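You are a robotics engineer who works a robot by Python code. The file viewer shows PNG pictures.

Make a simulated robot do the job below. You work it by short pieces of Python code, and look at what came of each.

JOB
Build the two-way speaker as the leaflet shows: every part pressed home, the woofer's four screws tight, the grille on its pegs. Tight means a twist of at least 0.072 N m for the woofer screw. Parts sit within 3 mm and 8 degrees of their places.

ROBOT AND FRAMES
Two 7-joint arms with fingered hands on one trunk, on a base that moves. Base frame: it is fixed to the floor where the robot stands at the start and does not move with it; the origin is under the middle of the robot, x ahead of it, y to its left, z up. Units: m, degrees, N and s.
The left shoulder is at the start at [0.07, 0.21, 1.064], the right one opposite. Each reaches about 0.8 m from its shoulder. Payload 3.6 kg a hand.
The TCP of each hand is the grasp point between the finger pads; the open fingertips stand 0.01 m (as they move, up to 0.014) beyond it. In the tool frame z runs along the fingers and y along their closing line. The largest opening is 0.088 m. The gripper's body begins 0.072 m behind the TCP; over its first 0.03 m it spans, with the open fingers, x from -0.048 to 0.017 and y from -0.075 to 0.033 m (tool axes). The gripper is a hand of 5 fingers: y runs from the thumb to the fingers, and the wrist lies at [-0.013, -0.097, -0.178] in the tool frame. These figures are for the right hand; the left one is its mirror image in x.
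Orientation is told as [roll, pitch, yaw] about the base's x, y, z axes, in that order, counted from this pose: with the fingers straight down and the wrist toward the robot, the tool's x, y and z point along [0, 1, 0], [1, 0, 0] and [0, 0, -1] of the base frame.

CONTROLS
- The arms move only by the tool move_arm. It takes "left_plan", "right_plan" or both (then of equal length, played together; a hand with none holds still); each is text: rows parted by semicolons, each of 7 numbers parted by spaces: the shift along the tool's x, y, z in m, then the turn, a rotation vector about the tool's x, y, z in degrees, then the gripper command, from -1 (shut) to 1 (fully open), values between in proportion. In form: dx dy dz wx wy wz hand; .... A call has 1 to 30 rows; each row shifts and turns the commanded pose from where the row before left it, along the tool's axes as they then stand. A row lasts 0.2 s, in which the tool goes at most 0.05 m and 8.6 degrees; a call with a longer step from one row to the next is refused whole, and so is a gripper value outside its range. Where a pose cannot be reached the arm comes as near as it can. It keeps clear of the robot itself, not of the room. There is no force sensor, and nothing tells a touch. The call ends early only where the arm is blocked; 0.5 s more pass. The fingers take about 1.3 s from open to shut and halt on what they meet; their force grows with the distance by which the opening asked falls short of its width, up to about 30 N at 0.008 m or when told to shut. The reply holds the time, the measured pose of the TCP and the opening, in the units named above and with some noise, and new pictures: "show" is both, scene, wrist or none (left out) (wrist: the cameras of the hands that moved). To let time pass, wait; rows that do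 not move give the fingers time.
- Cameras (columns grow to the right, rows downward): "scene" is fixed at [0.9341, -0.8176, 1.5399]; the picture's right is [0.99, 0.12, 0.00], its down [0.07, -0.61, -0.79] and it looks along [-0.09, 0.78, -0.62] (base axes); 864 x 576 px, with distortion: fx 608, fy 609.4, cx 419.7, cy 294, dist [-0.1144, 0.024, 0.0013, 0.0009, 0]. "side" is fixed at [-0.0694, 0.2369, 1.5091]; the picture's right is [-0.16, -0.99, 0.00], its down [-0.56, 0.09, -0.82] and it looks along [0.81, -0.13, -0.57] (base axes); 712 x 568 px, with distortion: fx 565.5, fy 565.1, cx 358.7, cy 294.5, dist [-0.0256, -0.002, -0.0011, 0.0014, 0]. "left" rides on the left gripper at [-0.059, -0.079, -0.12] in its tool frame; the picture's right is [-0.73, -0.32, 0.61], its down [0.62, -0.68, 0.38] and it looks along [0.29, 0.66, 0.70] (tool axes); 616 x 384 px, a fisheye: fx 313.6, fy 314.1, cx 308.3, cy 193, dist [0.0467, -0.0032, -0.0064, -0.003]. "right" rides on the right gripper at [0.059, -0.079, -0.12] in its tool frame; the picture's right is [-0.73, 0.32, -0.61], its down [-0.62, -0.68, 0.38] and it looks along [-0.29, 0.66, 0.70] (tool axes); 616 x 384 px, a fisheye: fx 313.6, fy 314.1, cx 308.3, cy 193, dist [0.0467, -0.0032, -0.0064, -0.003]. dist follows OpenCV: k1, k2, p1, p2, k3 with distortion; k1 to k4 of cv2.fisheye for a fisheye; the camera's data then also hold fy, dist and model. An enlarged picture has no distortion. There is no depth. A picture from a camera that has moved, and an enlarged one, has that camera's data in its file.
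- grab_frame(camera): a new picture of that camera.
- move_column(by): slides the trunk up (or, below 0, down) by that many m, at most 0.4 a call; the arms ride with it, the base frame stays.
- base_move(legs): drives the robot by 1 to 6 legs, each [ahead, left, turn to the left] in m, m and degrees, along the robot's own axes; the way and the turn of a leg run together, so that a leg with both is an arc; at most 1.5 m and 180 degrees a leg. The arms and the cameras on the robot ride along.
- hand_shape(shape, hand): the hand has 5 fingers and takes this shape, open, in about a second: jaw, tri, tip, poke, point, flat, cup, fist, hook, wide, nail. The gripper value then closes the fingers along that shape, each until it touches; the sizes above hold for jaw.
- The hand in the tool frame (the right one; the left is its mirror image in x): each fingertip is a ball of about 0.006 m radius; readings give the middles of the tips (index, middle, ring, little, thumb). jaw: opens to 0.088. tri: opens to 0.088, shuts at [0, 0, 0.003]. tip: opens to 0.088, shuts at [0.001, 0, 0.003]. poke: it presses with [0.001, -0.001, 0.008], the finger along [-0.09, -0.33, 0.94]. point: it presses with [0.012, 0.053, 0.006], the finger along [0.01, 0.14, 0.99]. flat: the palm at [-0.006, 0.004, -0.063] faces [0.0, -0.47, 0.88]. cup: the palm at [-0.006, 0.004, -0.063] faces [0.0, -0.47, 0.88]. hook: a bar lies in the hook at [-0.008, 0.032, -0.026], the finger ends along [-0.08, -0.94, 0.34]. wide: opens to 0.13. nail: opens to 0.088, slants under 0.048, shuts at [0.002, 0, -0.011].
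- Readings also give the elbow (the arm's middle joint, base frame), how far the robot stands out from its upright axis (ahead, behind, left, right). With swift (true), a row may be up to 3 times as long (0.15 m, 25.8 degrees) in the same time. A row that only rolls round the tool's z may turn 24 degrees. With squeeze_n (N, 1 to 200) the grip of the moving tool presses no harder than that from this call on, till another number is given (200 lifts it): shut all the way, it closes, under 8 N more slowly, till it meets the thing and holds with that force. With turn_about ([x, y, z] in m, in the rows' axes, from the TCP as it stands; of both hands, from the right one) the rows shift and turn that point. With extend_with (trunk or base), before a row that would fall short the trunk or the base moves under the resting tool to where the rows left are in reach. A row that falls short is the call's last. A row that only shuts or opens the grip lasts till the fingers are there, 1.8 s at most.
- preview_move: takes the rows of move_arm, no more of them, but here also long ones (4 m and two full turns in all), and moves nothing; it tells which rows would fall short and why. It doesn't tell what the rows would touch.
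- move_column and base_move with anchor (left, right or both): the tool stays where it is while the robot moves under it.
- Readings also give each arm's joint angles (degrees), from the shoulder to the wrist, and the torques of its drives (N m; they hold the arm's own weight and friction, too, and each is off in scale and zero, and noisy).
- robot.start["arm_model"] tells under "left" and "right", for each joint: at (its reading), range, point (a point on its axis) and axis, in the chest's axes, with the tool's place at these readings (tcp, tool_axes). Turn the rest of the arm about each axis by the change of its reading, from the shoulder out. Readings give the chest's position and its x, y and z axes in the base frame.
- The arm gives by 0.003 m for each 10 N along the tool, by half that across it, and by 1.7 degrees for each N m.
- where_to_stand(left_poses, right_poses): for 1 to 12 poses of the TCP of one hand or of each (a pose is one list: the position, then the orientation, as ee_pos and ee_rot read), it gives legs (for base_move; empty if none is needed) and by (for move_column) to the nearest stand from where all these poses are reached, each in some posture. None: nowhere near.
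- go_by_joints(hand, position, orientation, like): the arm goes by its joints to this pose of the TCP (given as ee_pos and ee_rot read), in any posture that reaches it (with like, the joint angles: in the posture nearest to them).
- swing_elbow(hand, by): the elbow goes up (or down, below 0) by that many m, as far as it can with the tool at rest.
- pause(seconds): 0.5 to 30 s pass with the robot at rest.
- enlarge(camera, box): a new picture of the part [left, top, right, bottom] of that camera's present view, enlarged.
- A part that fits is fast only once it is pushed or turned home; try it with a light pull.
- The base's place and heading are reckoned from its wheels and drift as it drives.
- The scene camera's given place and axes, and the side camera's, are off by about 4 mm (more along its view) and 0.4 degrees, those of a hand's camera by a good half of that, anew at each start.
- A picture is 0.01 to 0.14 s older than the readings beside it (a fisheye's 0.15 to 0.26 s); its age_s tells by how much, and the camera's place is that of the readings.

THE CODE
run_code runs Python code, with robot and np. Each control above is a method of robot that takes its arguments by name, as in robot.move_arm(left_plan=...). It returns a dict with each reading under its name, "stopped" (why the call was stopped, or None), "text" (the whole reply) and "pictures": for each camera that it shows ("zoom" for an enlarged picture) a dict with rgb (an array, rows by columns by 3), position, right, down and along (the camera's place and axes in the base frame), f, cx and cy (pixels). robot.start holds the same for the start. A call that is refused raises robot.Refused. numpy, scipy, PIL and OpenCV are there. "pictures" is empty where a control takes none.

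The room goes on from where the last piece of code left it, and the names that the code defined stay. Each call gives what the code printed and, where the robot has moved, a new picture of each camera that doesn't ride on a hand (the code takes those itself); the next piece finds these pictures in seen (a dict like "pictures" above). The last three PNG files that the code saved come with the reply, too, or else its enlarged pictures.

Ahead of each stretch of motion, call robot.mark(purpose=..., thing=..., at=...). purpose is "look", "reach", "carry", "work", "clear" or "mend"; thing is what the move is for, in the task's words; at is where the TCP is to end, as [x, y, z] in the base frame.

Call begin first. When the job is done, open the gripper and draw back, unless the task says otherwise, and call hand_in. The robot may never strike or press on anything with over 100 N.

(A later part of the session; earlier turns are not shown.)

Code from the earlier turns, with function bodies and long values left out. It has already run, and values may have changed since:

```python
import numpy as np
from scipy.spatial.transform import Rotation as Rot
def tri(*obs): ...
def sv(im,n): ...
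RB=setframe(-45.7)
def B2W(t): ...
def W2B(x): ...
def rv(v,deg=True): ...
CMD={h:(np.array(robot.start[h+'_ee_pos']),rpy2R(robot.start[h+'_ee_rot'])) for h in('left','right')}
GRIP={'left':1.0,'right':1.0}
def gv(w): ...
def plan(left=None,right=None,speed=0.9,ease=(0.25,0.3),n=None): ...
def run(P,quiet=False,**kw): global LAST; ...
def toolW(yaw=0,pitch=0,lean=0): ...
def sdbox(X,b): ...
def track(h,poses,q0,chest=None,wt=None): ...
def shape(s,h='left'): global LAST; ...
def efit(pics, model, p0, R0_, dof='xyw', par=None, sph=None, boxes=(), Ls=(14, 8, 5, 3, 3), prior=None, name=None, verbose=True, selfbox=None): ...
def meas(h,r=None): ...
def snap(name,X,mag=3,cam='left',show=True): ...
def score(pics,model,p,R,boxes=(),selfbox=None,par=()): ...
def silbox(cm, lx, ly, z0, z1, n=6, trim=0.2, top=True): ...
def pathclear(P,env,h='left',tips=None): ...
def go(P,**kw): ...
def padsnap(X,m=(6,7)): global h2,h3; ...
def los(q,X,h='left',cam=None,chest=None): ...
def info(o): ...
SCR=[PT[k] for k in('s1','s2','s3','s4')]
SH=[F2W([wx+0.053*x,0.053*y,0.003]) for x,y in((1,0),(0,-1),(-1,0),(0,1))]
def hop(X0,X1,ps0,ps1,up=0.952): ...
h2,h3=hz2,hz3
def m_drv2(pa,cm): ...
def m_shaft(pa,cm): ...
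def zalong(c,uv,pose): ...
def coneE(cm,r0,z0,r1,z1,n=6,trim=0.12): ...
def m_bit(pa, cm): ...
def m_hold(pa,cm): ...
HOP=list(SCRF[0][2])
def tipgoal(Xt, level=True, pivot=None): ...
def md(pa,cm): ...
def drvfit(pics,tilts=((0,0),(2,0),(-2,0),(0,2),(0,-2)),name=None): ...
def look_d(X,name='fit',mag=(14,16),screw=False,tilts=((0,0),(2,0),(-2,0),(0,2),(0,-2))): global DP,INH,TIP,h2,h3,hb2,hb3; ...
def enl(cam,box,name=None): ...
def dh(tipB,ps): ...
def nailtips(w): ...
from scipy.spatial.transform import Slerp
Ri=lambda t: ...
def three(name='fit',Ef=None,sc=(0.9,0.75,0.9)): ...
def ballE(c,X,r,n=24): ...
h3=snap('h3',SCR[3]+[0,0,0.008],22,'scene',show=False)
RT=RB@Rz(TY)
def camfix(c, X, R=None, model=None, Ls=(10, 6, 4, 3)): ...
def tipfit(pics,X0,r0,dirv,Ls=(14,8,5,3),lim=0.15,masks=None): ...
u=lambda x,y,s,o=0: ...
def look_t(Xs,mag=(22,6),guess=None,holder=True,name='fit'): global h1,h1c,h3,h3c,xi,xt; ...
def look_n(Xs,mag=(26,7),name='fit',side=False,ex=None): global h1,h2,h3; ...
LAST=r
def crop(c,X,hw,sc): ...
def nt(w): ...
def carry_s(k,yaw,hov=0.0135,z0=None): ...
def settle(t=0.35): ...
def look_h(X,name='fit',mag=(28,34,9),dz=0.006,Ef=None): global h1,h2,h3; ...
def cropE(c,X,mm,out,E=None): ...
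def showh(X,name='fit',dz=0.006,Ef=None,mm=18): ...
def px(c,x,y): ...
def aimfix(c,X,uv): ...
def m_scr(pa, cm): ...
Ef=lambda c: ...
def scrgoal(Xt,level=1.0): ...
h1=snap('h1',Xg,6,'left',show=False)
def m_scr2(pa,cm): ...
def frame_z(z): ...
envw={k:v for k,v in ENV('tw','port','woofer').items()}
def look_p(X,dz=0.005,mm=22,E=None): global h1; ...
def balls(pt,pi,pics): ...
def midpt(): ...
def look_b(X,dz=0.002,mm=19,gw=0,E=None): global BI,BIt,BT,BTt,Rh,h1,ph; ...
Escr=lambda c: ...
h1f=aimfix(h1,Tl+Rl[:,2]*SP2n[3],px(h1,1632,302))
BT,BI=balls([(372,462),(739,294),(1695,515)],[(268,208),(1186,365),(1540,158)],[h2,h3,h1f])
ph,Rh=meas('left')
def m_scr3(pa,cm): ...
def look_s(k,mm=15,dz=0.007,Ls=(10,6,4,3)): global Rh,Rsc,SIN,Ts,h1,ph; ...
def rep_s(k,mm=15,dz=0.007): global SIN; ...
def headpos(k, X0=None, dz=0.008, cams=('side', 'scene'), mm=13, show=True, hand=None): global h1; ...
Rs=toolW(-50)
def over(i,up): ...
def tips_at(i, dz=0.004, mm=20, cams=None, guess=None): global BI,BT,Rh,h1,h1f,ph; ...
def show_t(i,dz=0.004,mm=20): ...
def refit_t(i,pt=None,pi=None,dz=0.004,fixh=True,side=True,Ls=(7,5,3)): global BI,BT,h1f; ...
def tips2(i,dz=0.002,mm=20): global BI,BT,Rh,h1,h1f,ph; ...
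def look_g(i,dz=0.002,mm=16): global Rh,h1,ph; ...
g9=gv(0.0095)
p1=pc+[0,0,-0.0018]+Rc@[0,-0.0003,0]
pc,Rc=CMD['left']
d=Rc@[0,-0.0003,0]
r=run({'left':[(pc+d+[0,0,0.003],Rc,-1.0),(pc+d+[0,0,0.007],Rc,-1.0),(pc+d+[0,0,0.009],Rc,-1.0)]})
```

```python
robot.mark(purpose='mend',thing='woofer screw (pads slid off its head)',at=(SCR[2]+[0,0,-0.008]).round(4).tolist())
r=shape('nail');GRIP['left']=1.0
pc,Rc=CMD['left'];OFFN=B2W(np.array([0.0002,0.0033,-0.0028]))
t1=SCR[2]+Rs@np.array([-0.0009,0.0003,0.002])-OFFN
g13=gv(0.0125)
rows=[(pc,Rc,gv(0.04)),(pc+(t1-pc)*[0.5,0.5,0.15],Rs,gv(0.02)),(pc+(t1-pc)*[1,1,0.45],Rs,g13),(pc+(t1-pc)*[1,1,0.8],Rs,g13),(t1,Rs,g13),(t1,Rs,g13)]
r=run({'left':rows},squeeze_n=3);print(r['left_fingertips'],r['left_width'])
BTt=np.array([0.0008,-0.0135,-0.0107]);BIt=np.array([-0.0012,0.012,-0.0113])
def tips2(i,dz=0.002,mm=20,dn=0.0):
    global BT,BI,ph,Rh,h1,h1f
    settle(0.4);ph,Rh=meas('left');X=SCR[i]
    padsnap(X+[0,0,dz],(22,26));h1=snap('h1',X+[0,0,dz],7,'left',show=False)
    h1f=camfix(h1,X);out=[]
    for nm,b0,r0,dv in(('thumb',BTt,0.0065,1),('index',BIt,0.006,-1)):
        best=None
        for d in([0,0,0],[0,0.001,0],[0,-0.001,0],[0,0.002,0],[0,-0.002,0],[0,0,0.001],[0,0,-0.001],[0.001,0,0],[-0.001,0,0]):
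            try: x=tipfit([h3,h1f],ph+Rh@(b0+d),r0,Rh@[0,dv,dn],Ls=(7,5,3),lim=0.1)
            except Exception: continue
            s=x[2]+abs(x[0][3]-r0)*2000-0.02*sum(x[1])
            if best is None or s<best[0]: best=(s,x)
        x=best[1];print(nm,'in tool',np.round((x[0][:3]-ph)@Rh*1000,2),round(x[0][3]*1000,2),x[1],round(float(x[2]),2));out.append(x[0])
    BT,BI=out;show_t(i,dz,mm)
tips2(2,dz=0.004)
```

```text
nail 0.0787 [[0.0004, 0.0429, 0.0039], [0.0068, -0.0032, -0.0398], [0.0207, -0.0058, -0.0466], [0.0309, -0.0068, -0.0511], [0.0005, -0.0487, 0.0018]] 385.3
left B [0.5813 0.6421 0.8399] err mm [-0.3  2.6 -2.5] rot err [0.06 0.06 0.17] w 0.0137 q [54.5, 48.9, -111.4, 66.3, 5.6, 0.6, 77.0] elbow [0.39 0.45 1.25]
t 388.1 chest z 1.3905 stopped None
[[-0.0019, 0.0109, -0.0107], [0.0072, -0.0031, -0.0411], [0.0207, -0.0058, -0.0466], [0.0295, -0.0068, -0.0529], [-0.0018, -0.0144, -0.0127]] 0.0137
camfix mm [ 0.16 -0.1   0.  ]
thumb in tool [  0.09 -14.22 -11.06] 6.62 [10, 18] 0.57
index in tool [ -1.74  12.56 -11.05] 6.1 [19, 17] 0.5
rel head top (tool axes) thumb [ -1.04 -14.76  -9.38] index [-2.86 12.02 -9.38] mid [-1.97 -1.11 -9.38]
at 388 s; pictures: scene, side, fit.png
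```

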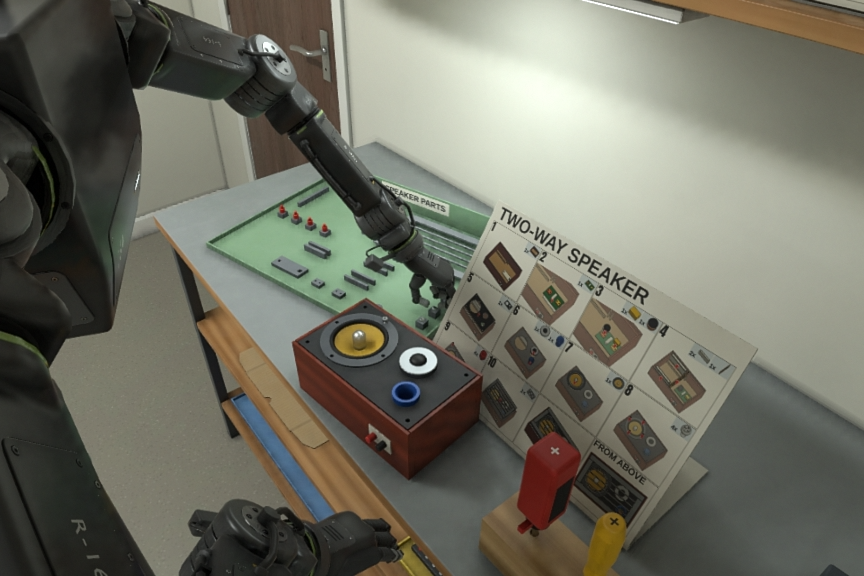

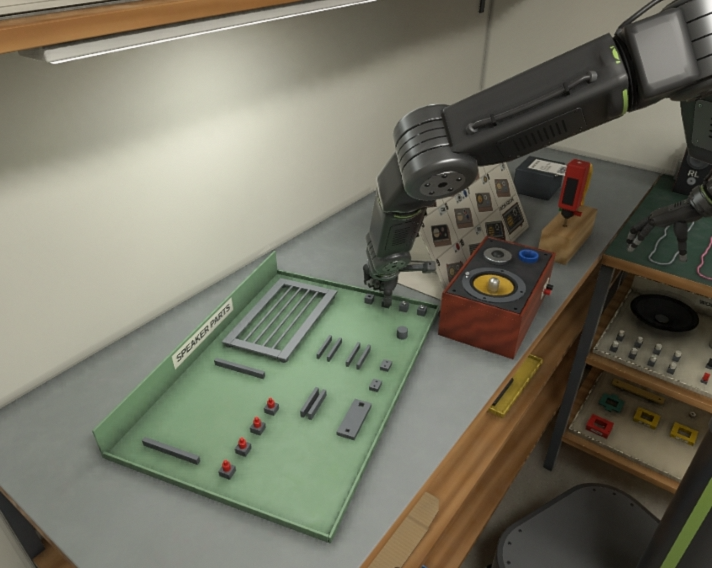

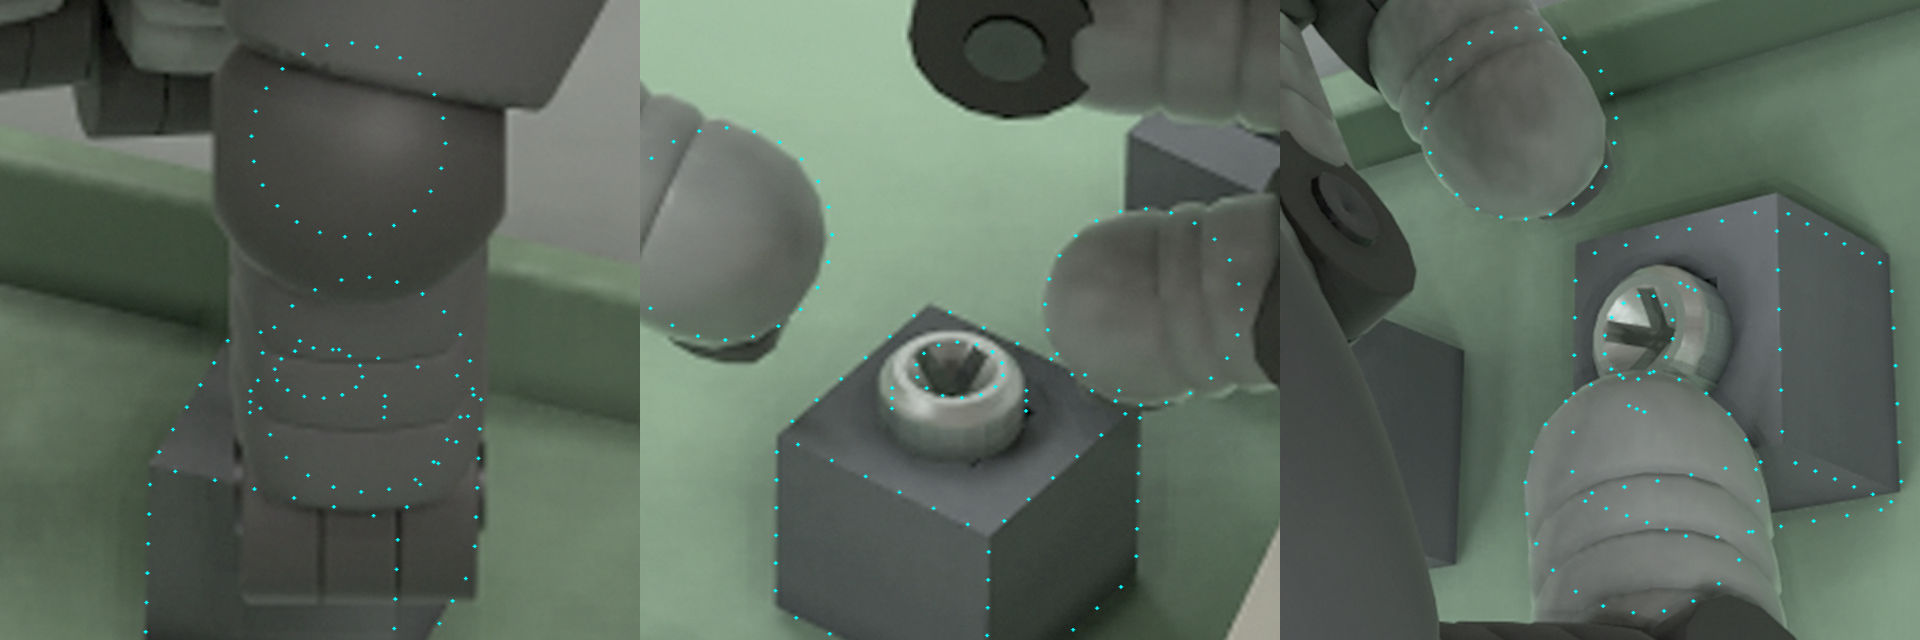

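```python
pc,Rc=CMD['left'];dv=Rh@np.array([0.0003,0.0008,0.0068])
BTt=(BT[:3]-ph)@Rh;BIt=(BI[:3]-ph)@Rh
P=plan(left=[(pc+dv,Rc)],n=4,ease=(0.2,0.5));r=go(P);print(r['left_fingertips'],r['left_width'])
def camfix(c,X,R=None,model=None):
    R=RT if R is None else R;model=model or m_hold;best=None
    for d in([0,0],[0.0012,0],[-0.0012,0],[0,0.0012],[0,-0.0012]):
        try: f_=efit([c],model,X+[d[0],d[1],0],R,'xy',Ls=(10,6,4,3),verbose=False)
        except Exception: continue
        s=score([c],model,f_[0],f_[1],(),None,())
        if best is None or s>best[0]: best=(s,f_)
    f_=best[1];a=X-c['position'];b=f_[0]-c['position'];a/=np.linalg.norm(a);b/=np.linalg.norm(b)
    D=rv(np.cross(b,a),False);q=dict(c)
    for k in('right','down','along'): q[k]=D@c[k]
    print('camfix mm',np.round(W2B(f_[0]-X)*1000,2),round(float(best[0]),2));return q
def m_cube(pa,cm):
    s,hh,rh,rt=HOP;return silbox(cm,s,s,-0.0142-hh,-hh,n=8,trim=0.1,top=True)
_cf=camfix
camfix=lambda c,X:_cf(c,X,model=m_cube)
tips2(2,dz=0.0)
```

```text
left B [0.5812 0.6444 0.8335] err mm [-0.8  4.2 -2.1] rot err [0.04 0.06 0.29] w 0.0125 q [53.2, 47.7, -110.4, 64.0, 5.5, 1.5, 76.7] elbow [0.39 0.45 1.25]
t 389.5 chest z 1.3905 stopped None
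[[-0.002, 0.0115, -0.0107], [0.0074, -0.0026, -0.0401], [0.021, -0.0064, -0.0457], [0.0319, -0.0071, -0.0519], [-0.0024, -0.013, -0.0116]] 0.0125
camfix mm [0.03 0.67 0.  ] 0.52
thumb in tool [ -1.01 -14.45 -11.45] 6.58 [9, 8] 0.42
index in tool [ -2.76  12.4  -10.9 ] 6.05 [19, 13] 0.55
rel head top (tool axes) thumb [ -0.31 -13.51  -3.38] index [-2.06 13.33 -2.84] mid [-1.2   0.17 -3.1 ]
at 390 s; pictures: scene, side, fit.png
```

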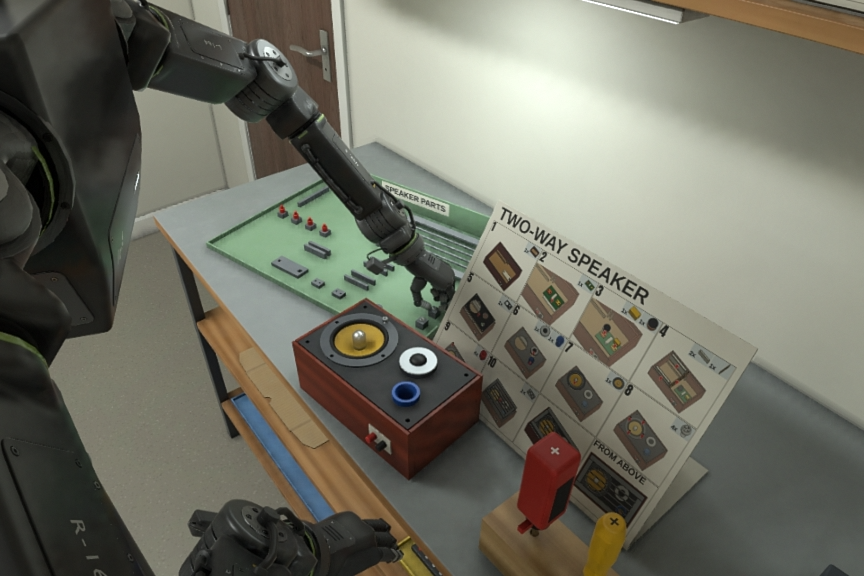

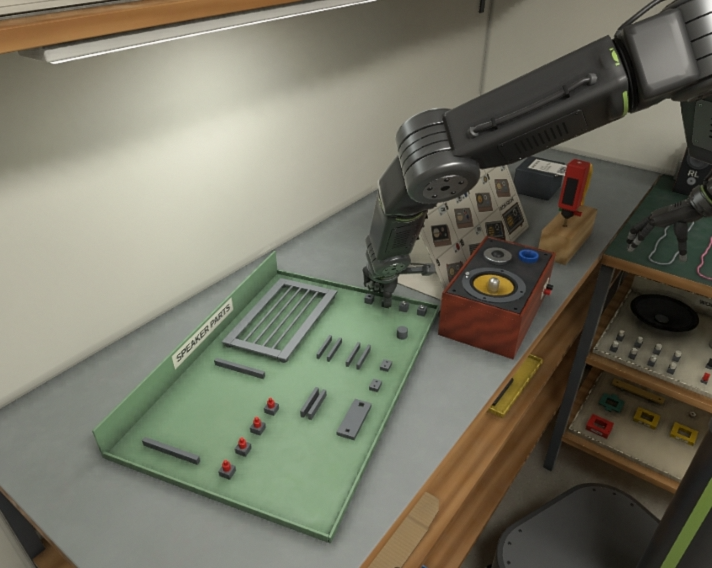

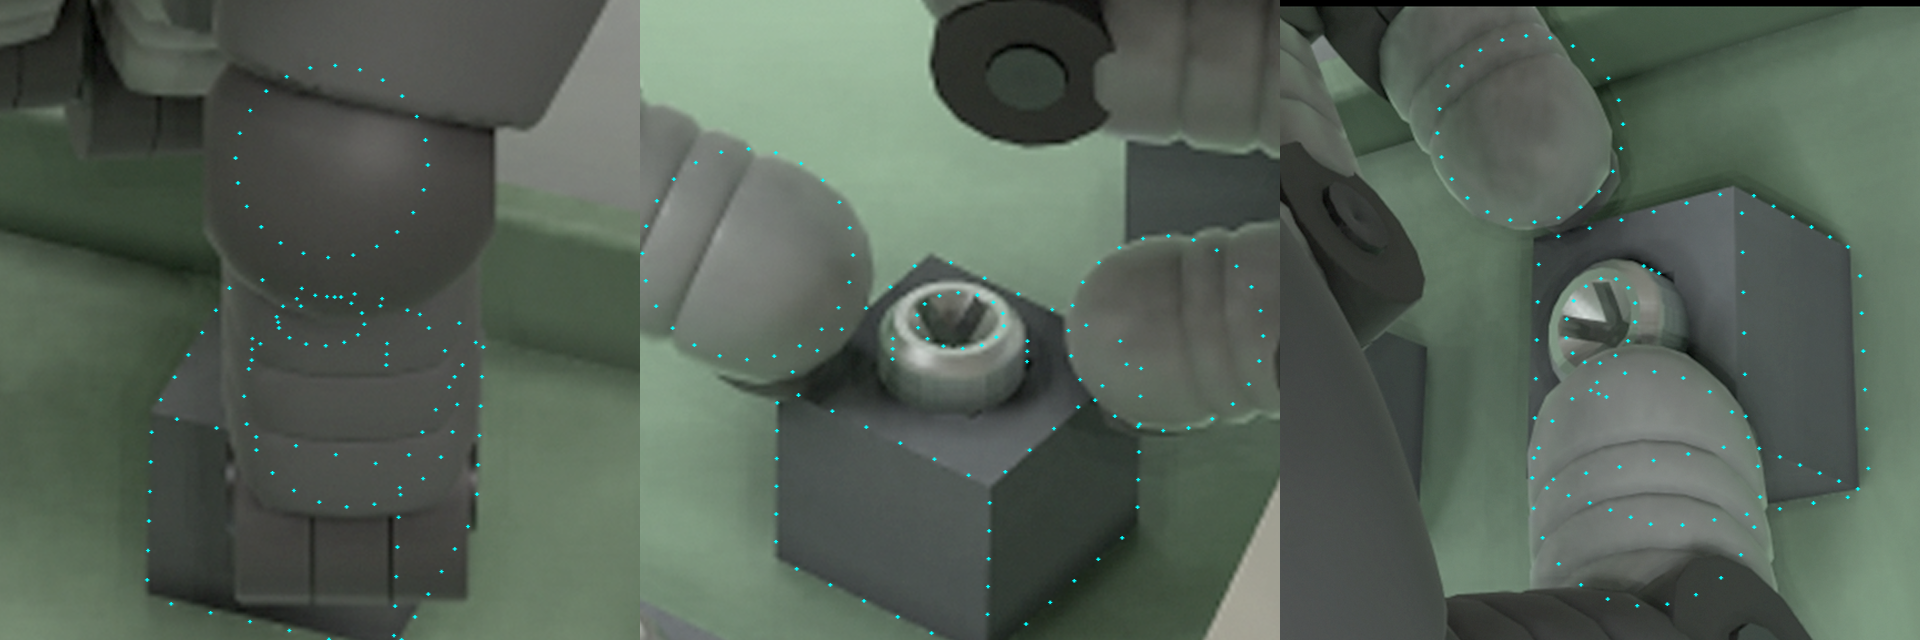

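```python
pc,Rc=CMD['left']
r=run({'left':[(pc,Rc,-1.0)]},squeeze_n=3);GRIP['left']=-1.0;print(r['left_fingertips'],r['left_width'])
look_g(2)
```

```text
left B [0.5809 0.6443 0.8336] err mm [-1.  4. -2.] rot err [0.04 0.06 0.29] w 0.0056 q [53.2, 47.8, -110.4, 64.1, 5.5, 1.5, 76.7] elbow [0.39 0.45 1.25]
t 391.0 chest z 1.3905 stopped None
[[-0.003, 0.008, -0.0107], [0.0071, -0.0024, -0.0446], [0.0212, -0.0059, -0.0499], [0.0297, -0.0071, -0.0551], [-0.0015, -0.0088, -0.0119]] 0.0056
TCP rel [0.75 0.63 7.96]
at 391 s; pictures: scene, side, fit.png
```

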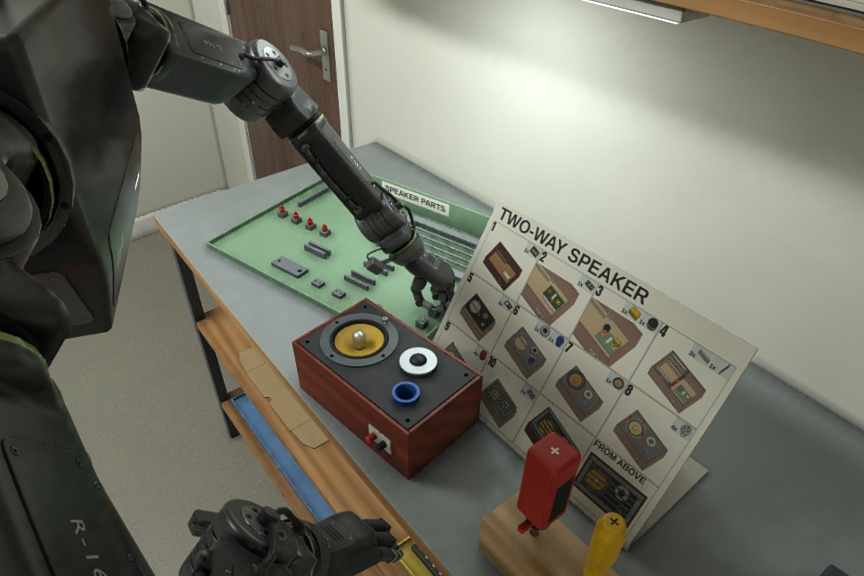

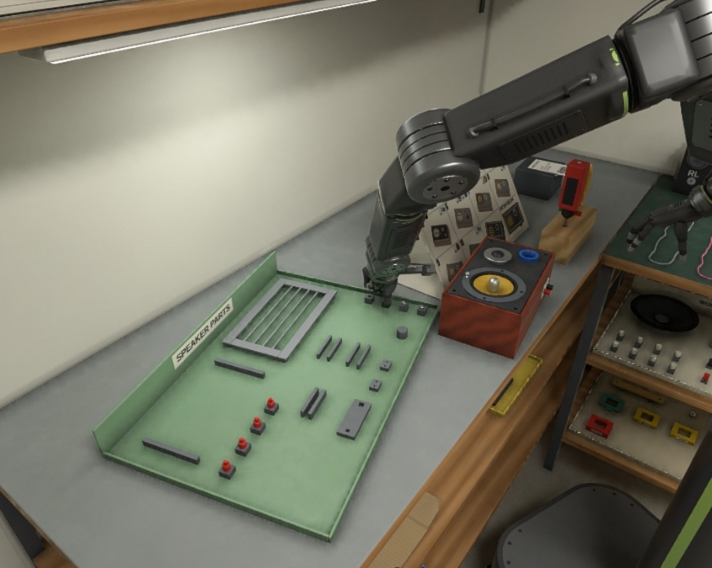

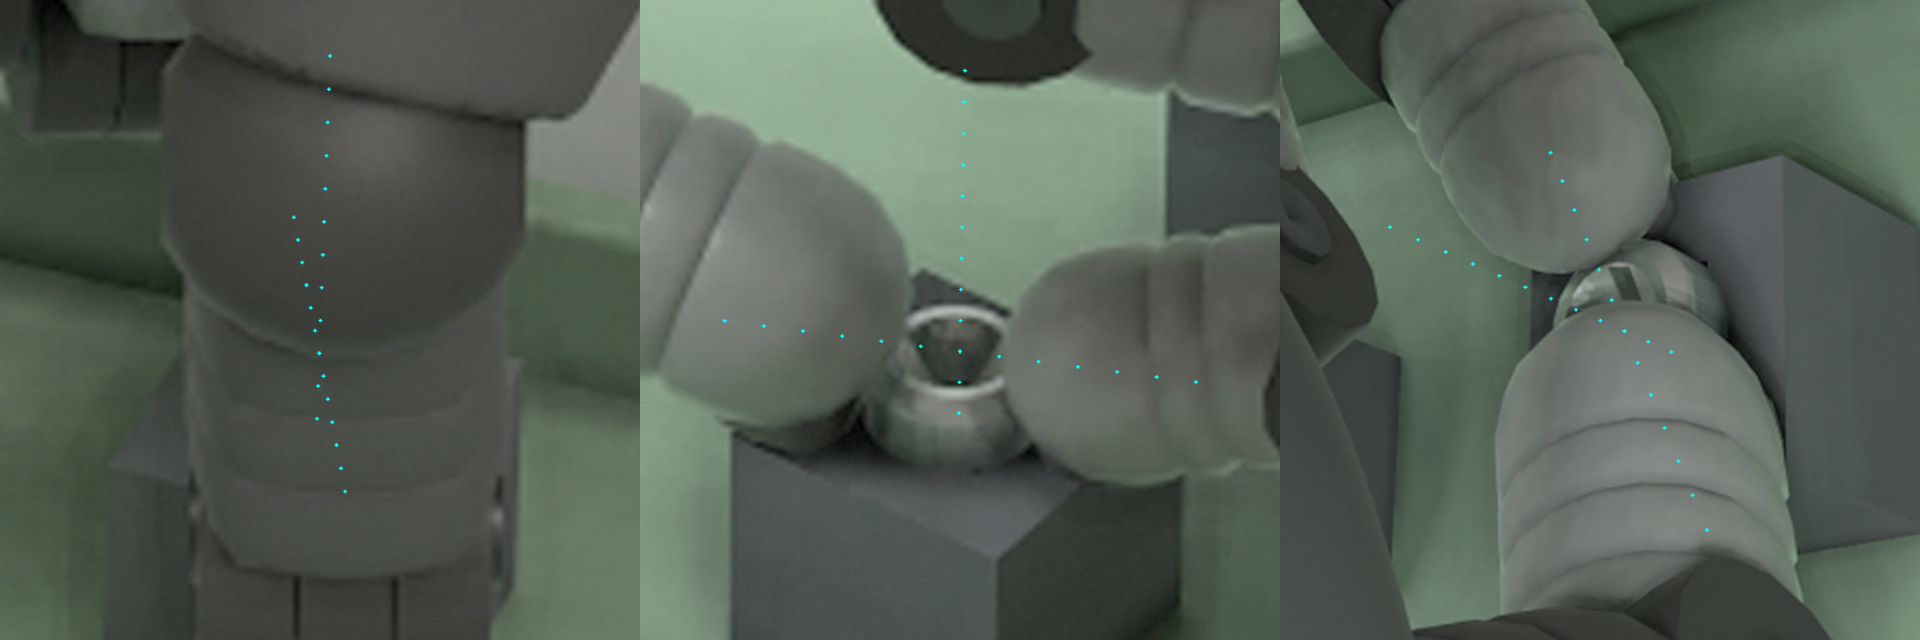

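```python
GP=[]
def gpic(tag=''):
    # the pinch as the hand camera and the scene camera see it, centred on the tool
    settle(0.4);ph,Rh=meas('left');X=ph+Rh@[-0.001,0,-0.004]
    a=snap('g1',X,10,'left',show=False);b=snap('g3',X,34,'scene',show=False);c=snap('g2',X,28,'side',show=False)
    GP.append((cropE(a,X,12,480),cropE(b,X,15,480),cropE(c,X,15,480),LAST['time_s']))
def gshow(n=4,rows=(0,1)): sv(np.vstack([np.hstack([g[k] for g in GP[-n:]]) for k in rows]),'fit.png')
gpic()
pc,Rc=CMD['left'];d=B2W(np.array([-0.0002,0.0011,0]))
robot.mark(purpose='carry',thing='woofer screw',at=(SH[0]+[0,0,0.005]).round(4).tolist())
r=run({'left':[(pc+d*0.5+[0,0,0.0015],Rc,-1.0),(pc+d+[0,0,0.0035],Rc,-1.0),(pc+d+[0,0,0.006],Rc,-1.0),(pc+d+[0,0,0.008],Rc,-1.0)]});print(r['left_fingertips'],r['left_width'])
gpic();gshow()
```

```text
left B [0.5809 0.645  0.8411] err mm [-0.9  3.6 -2.4] rot err [0.04 0.09 0.28] w 0.0054 q [55.0, 48.7, -112.0, 65.9, 5.9, 0.9, 77.2] elbow [0.39 0.45 1.25]
t 392.2 chest z 1.3905 stopped None
[[-0.003, 0.008, -0.0107], [0.0071, -0.0024, -0.0446], [0.0209, -0.0054, -0.0513], [0.0295, -0.0056, -0.057], [-0.0015, -0.0088, -0.0119]] 0.0054
at 392 s; pictures: scene, side, fit.png
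```

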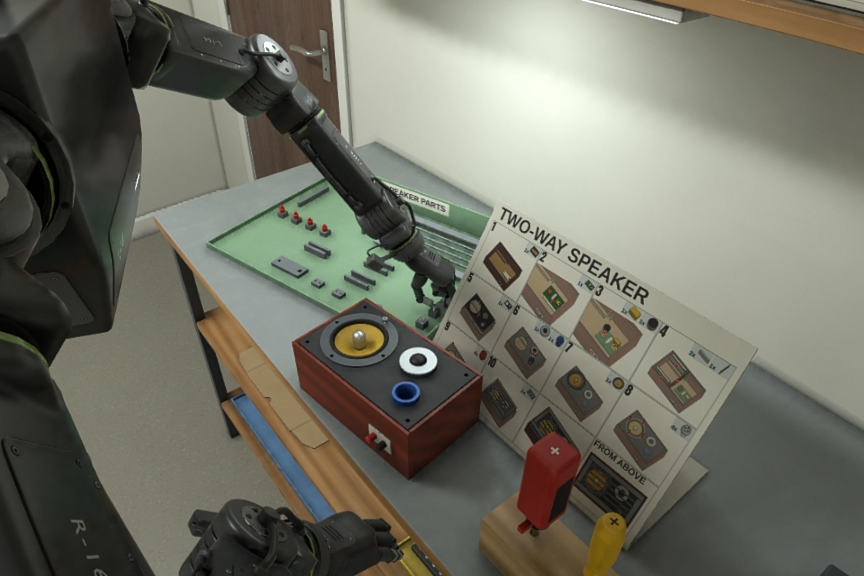

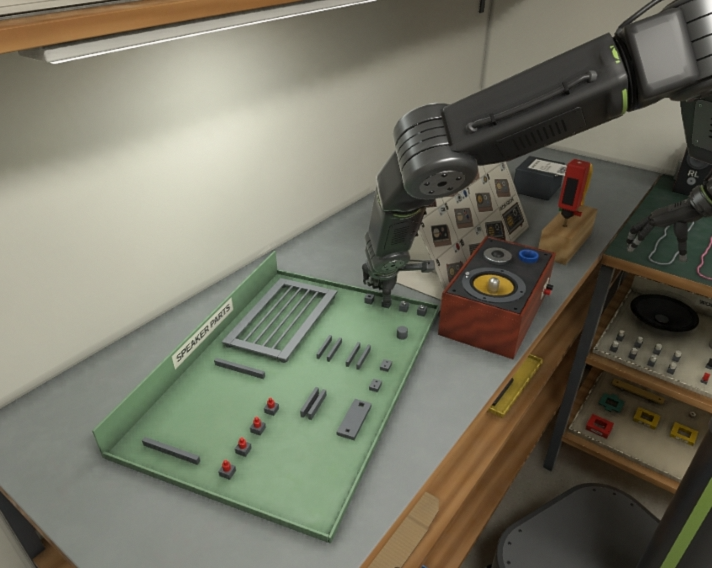

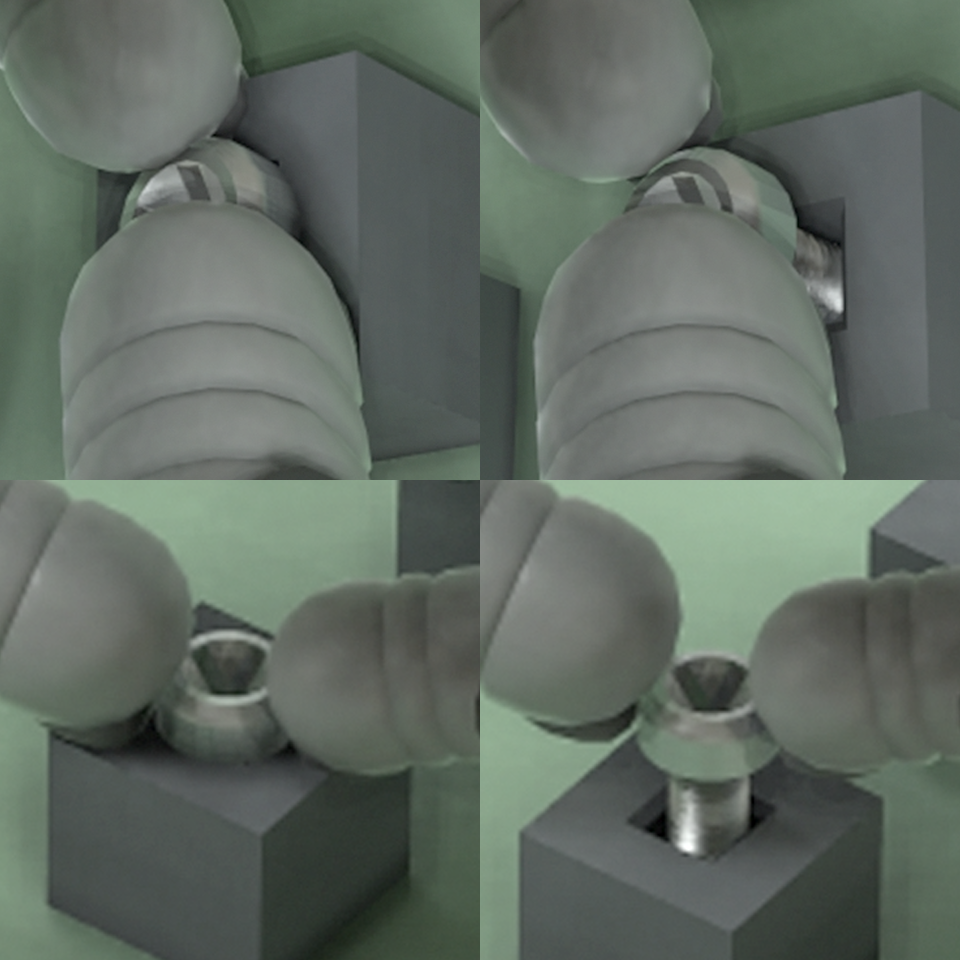

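```python
pc,Rc=CMD['left']
r=run({'left':[(pc+[0,0,0.002],Rc,-1.0),(pc+[0,0,0.0045],Rc,-1.0),(pc+[0,0,0.006],Rc,-1.0)]});print(r['left_fingertips'],r['left_width'])
gpic()
r=robot.pause(seconds=1.5);LAST=r
gpic();gshow();print([g[3] for g in GP])
```

```text
left B [0.5805 0.6451 0.8466] err mm [-1.2  3.7 -3. ] rot err [0.07 0.11 0.28] w 0.0054 q [56.3, 49.5, -113.1, 67.5, 6.2, 0.3, 77.4] elbow [0.39 0.45 1.26]
t 393.0 chest z 1.3905 stopped None
[[-0.003, 0.008, -0.0107], [0.0071, -0.0024, -0.0446], [0.0209, -0.0054, -0.0513], [0.0295, -0.0056, -0.057], [-0.0015, -0.0088, -0.0119]] 0.0054
[391.0, 392.2, 393.0, 394.5]
at 394 s; pictures: scene, side, fit.png
```

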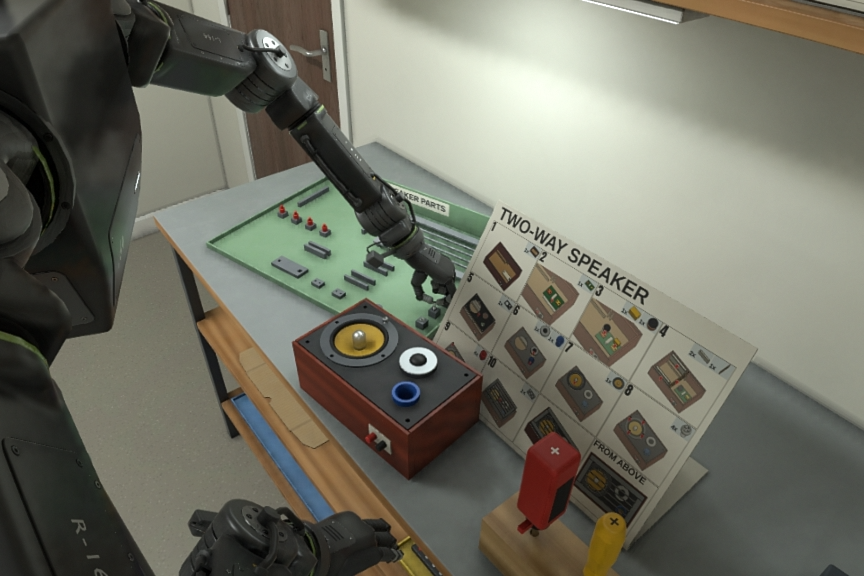

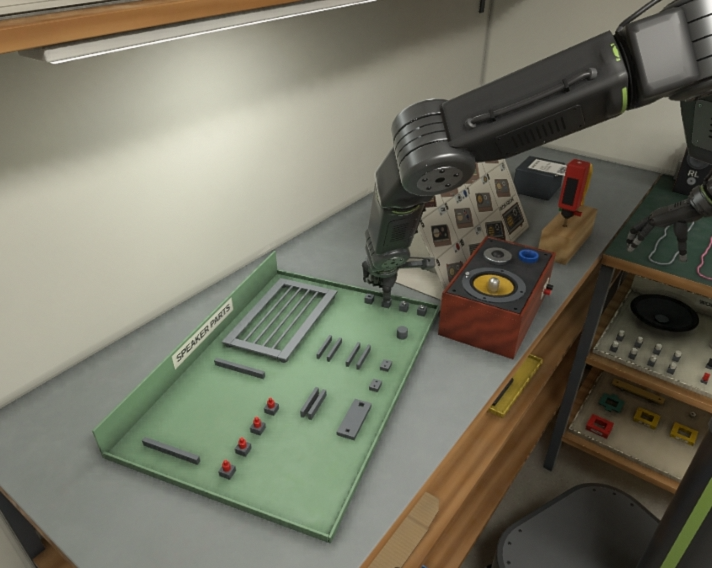

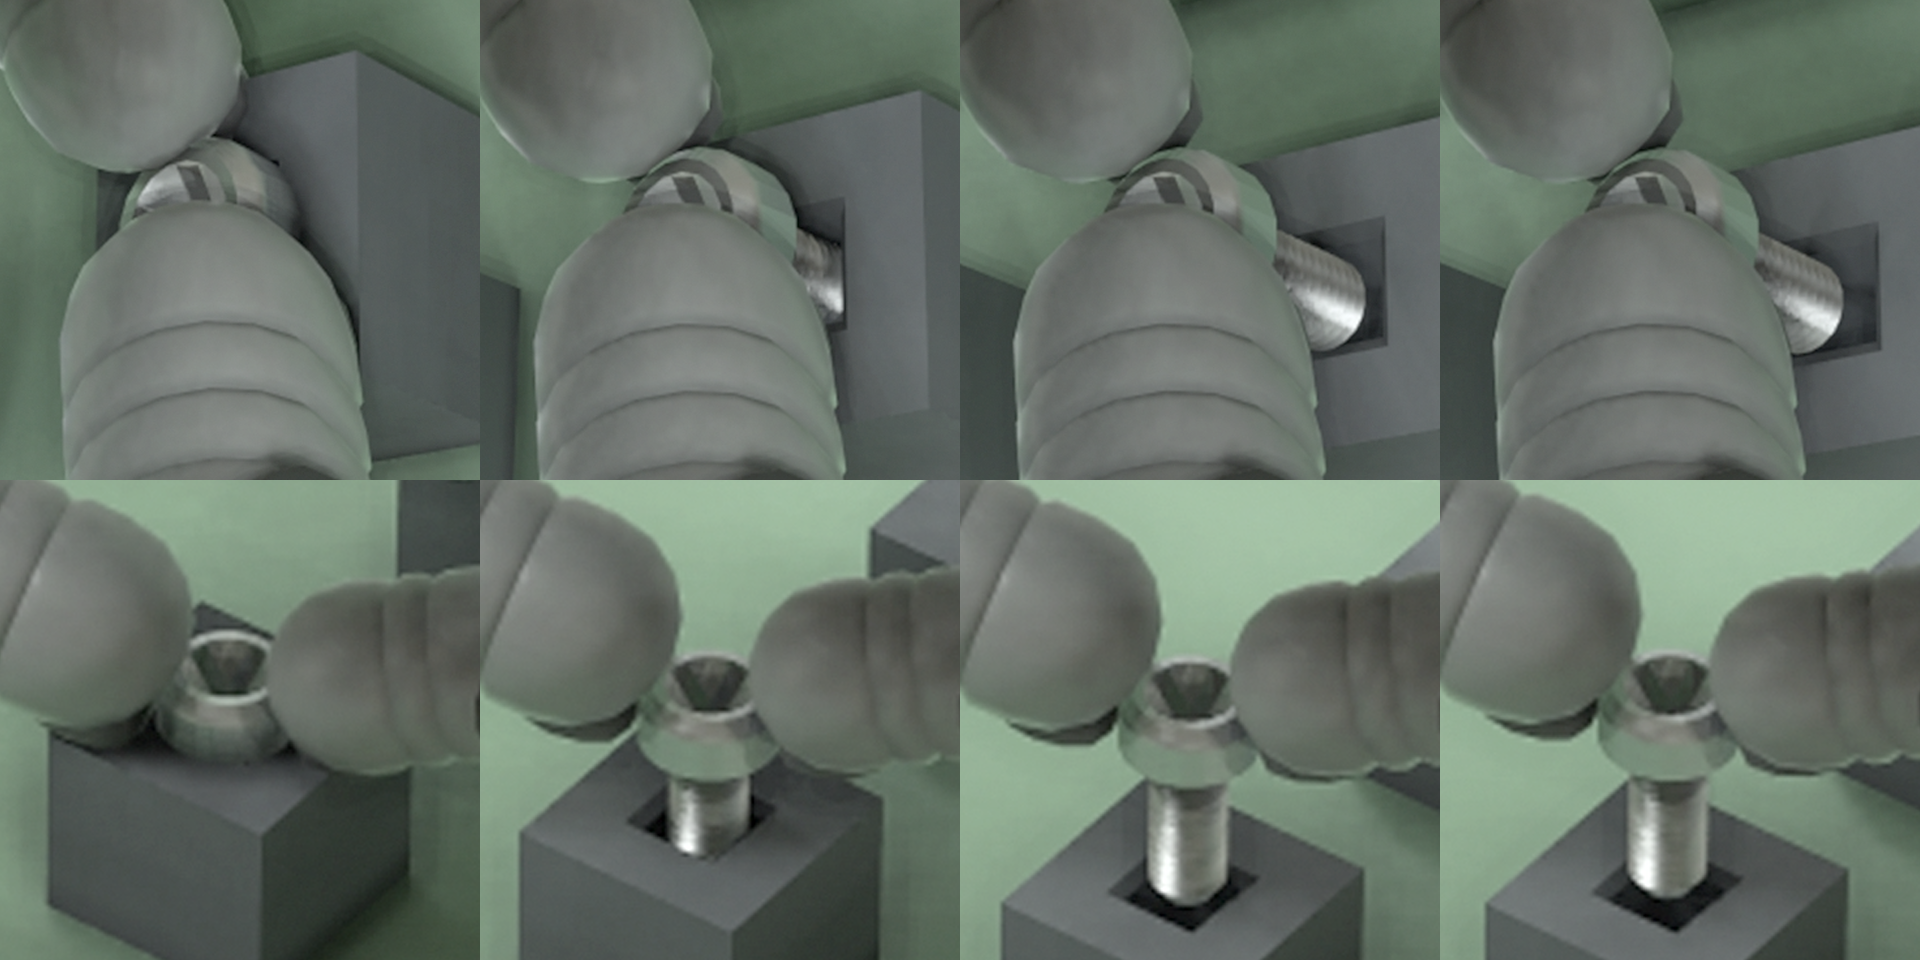

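```python
ph,Rh=meas('left')
# the tip as the scene camera sees it, in the pinch plane
b=snap('g3',SCR[2]+[0,0,0.002],34,'scene',show=False)
Ts0=SCR[2]+[0,0,-0.004+0.0012]+Rh@[0.0,0,0]
Ts,Rsc=efit([b],m_scr3,Ts0,RB,'xyz',Ls=(8,5,3),prior=[0.0007,0.0007,0.003]);SIN=(Rh.T@(Ts-ph),Rh.T@RB);print('tip in tool',np.round(SIN[0]*1000,2))
SIN0=SIN
def carry_s(k,yaw,hov=0.004,speed=0.4):
    pc,Rc=CMD['left'];R1=toolW(yaw);OF=B2W(np.array([0.0003,0.002,-0.003]));e=SH[k]+[0,0,hov]-R1@SIN[0]-OF;a=W2B(pc);b=W2B(e)
    sl=Slerp([0,1],Rot.from_matrix([Rc,R1]))
    v1=max(0.585,a[1]-0.04) if a[1]>0.59 else a[1]-0.003
    t1=(a[1]-v1)/(a[1]-b[1]);m1=a+(b-a)*t1;m1[2]=0.93;m0=a+(b-a)*t1*0.1;m0[2]=a[2]+0.025
    m2=a+(b-a)*(t1+(1-t1)*0.45);m2[2]=0.956
    return plan(left=[(B2W(m0),sl(0.03).as_matrix()),(B2W(m1),sl(0.25).as_matrix()),(B2W(m2),sl(0.65).as_matrix()),(e,R1)],speed=speed,ease=(0.25,0.3))
def chk(P,k):
    o=track('left',P['left'],LAST['left_joint angles']);E_={a:b for a,b in envw.items() if a!='trayfloor'}
    tz=[W2B(x[0]+x[1]@SIN[0]+[0,0,-0.003]) for x in P['left']]
    print(info(o),np.round(W2B(o[-1][1]),2),'los',los(o[-1][0],SH[k]),pathclear(P,E_,tips=nt(0)),'tip',min((round(float(sdbox(B2W(t)[None],b).min()*1000),1),a) for t in tz[:-2] for a,b in E_.items()))
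for yaw in(-30,-20):
    P=carry_s(2,yaw);chk(P,2)
```

```text
B [0.581  0.6433 0.8378] rot [0. 0. 0.] par [] n [23] med|r| 0.27 in 0.91 sd [0.07 0.71 0.59]
tip in tool [-1.81 -0.48  8.64]
n17 [54, 68, -120, 128, -13, -56, 102] err0.1 q6[-56,-0] dq6 q4max128 [0.31 0.41 1.3 ] los 35 ((17.2, 'index', 'wooferin'), 16) tip (9.7, 'wooferin')
n17 [52, 65, -118, 129, -11, -66, 109] err0.1 q6[-66,-0] dq6 q4max129 [0.31 0.42 1.29] los 38 ((17.2, 'index', 'wooferin'), 16) tip (9.6, 'wooferin')
at 394 s; pictures: 1634_zoom.png
```

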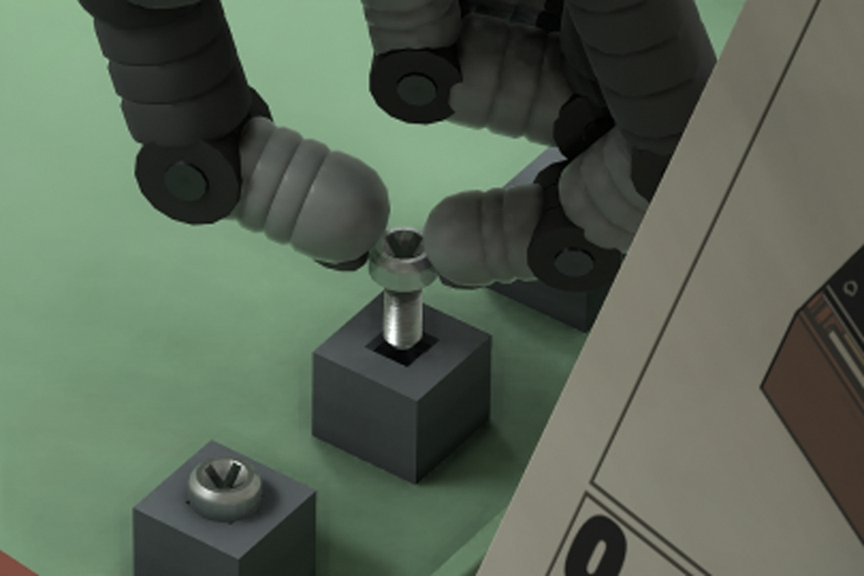

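```python
P=carry_s(2,-22,speed=0.33)
robot.mark(purpose='carry',thing='woofer screw',at=(SH[2]+[0,0,0.005]).round(4).tolist())
r=go(P);print(r['left_fingertips'],r['left_width'])
look_s(2,dz=0.009)
```

```text
left B [0.5893 0.4408 0.936 ] err mm [ 0.4  3.  -2.2] rot err [ 0.31  0.05 -0.21] w 0.0044 q [53.1, 65.0, -119.4, 128.0, -12.1, -63.7, 108.6] elbow [0.31 0.42 1.29]
t 398.8 chest z 1.3927 stopped None
[[-0.0036, 0.0068, -0.0114], [0.0071, -0.0024, -0.0446], [0.0209, -0.0054, -0.0513], [0.0295, -0.0056, -0.057], [-0.0019, -0.0092, -0.0109]] 0.0044
B [0.5916 0.4401 0.9269] rot [ 1.16 -2.99 27.49] par [] n [18, 34] med|r| 0.72 in 0.73 sd [ 0.08  0.09  0.06 10.61  8.84]
tip [0.89 1.45 4.38] tilt [-2.1 -2.4] band in tool [-2.15 -0.46 -4.52]
vs guess [ 0.83  0.39 -0.41]
at 399 s; pictures: scene, side, fit.png
```

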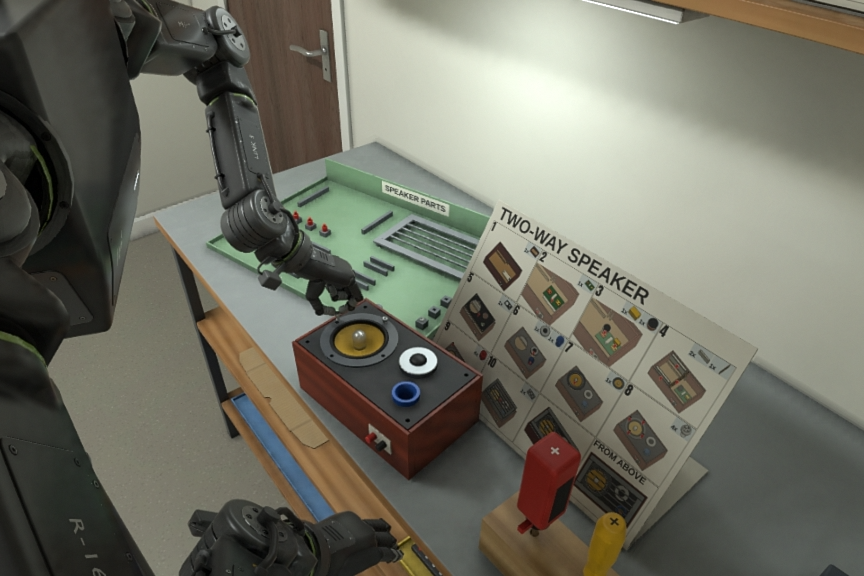

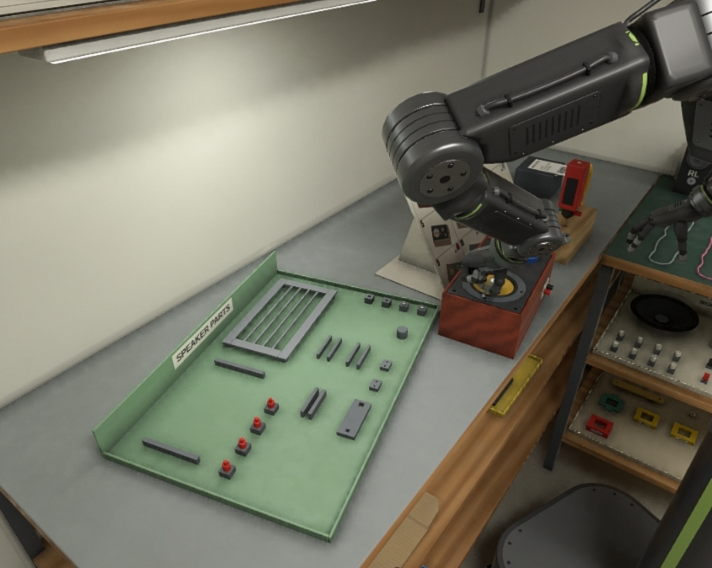

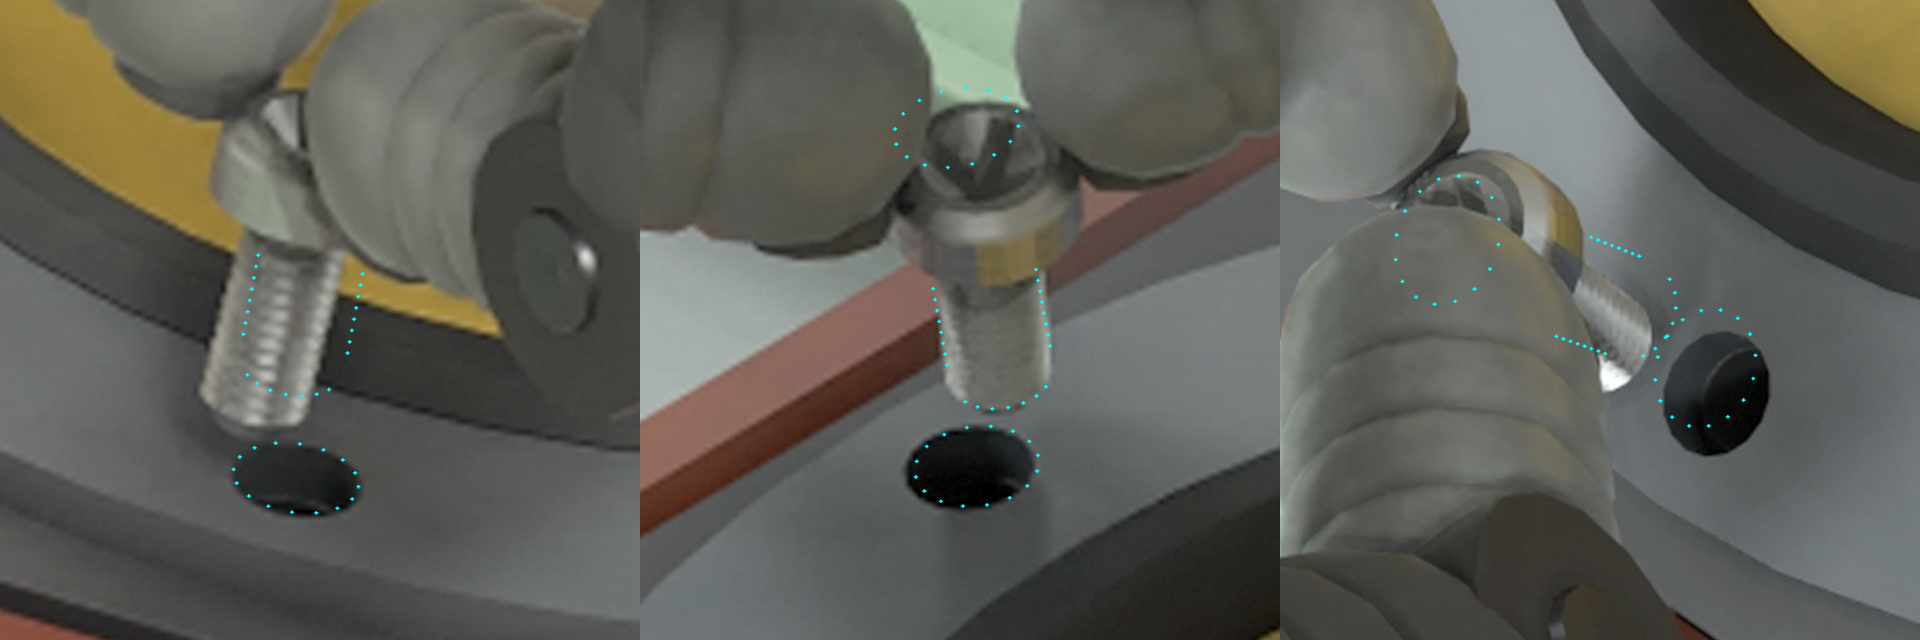

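```python
def refit_s(k,t2,t3,hd2,hd3,dz=0.009):
    global Ts,Rsc
    T_,e=tri((h2,px(h2,*t2)),(h3,px(h3,*t3)));H_,e2=tri((h2,px(h2,*hd2)),(h3,px(h3,*hd3)));print(np.round(W2B(T_-SH[k])*1000,2),e*1000,np.round(W2B(H_-SH[k])*1000,2),e2*1000)
    R_=frame_z(H_-T_);Ts,Rsc=efit([h2,h3],m_scr3,T_-R_[:,2]*0.001,R_,'xyzuv',Ls=(6,4,3),prior=[0.004]*3+[0.2]*2);rep_s(k,dz=dz)
def hole_meas(k,uv2,uv3):
    X,e=tri((h2,px(h2,*uv2)),(h3,px(h3,*uv3)));print('hole - SH',np.round(W2B(X-SH[k])*1000,2),e*1000);return X
Hm=hole_meas(2,(297,481),(970,467))
refit_s(2,(256,400),(997,378),(300,125),(983,150))
```

```text
hole - SH [-0.18 -0.21 -0.05] [0.0444 0.0444]
[-0.78  2.11  3.9 ] [0.1147 0.1147] [ 0.31  2.29 18.68] [0.3041 0.3041]
B [0.5897 0.4408 0.9255] rot [0.49 5.47 0.08] par [] n [23, 37] med|r| 0.44 in 0.93 sd [0.08 0.08 0.06 9.72 8.15]
tip [-1.03  2.14  3.02] tilt [ 5.5 -0.5] band in tool [-1.61  0.54 -3.11]
at 399 s; pictures: fit.png
```

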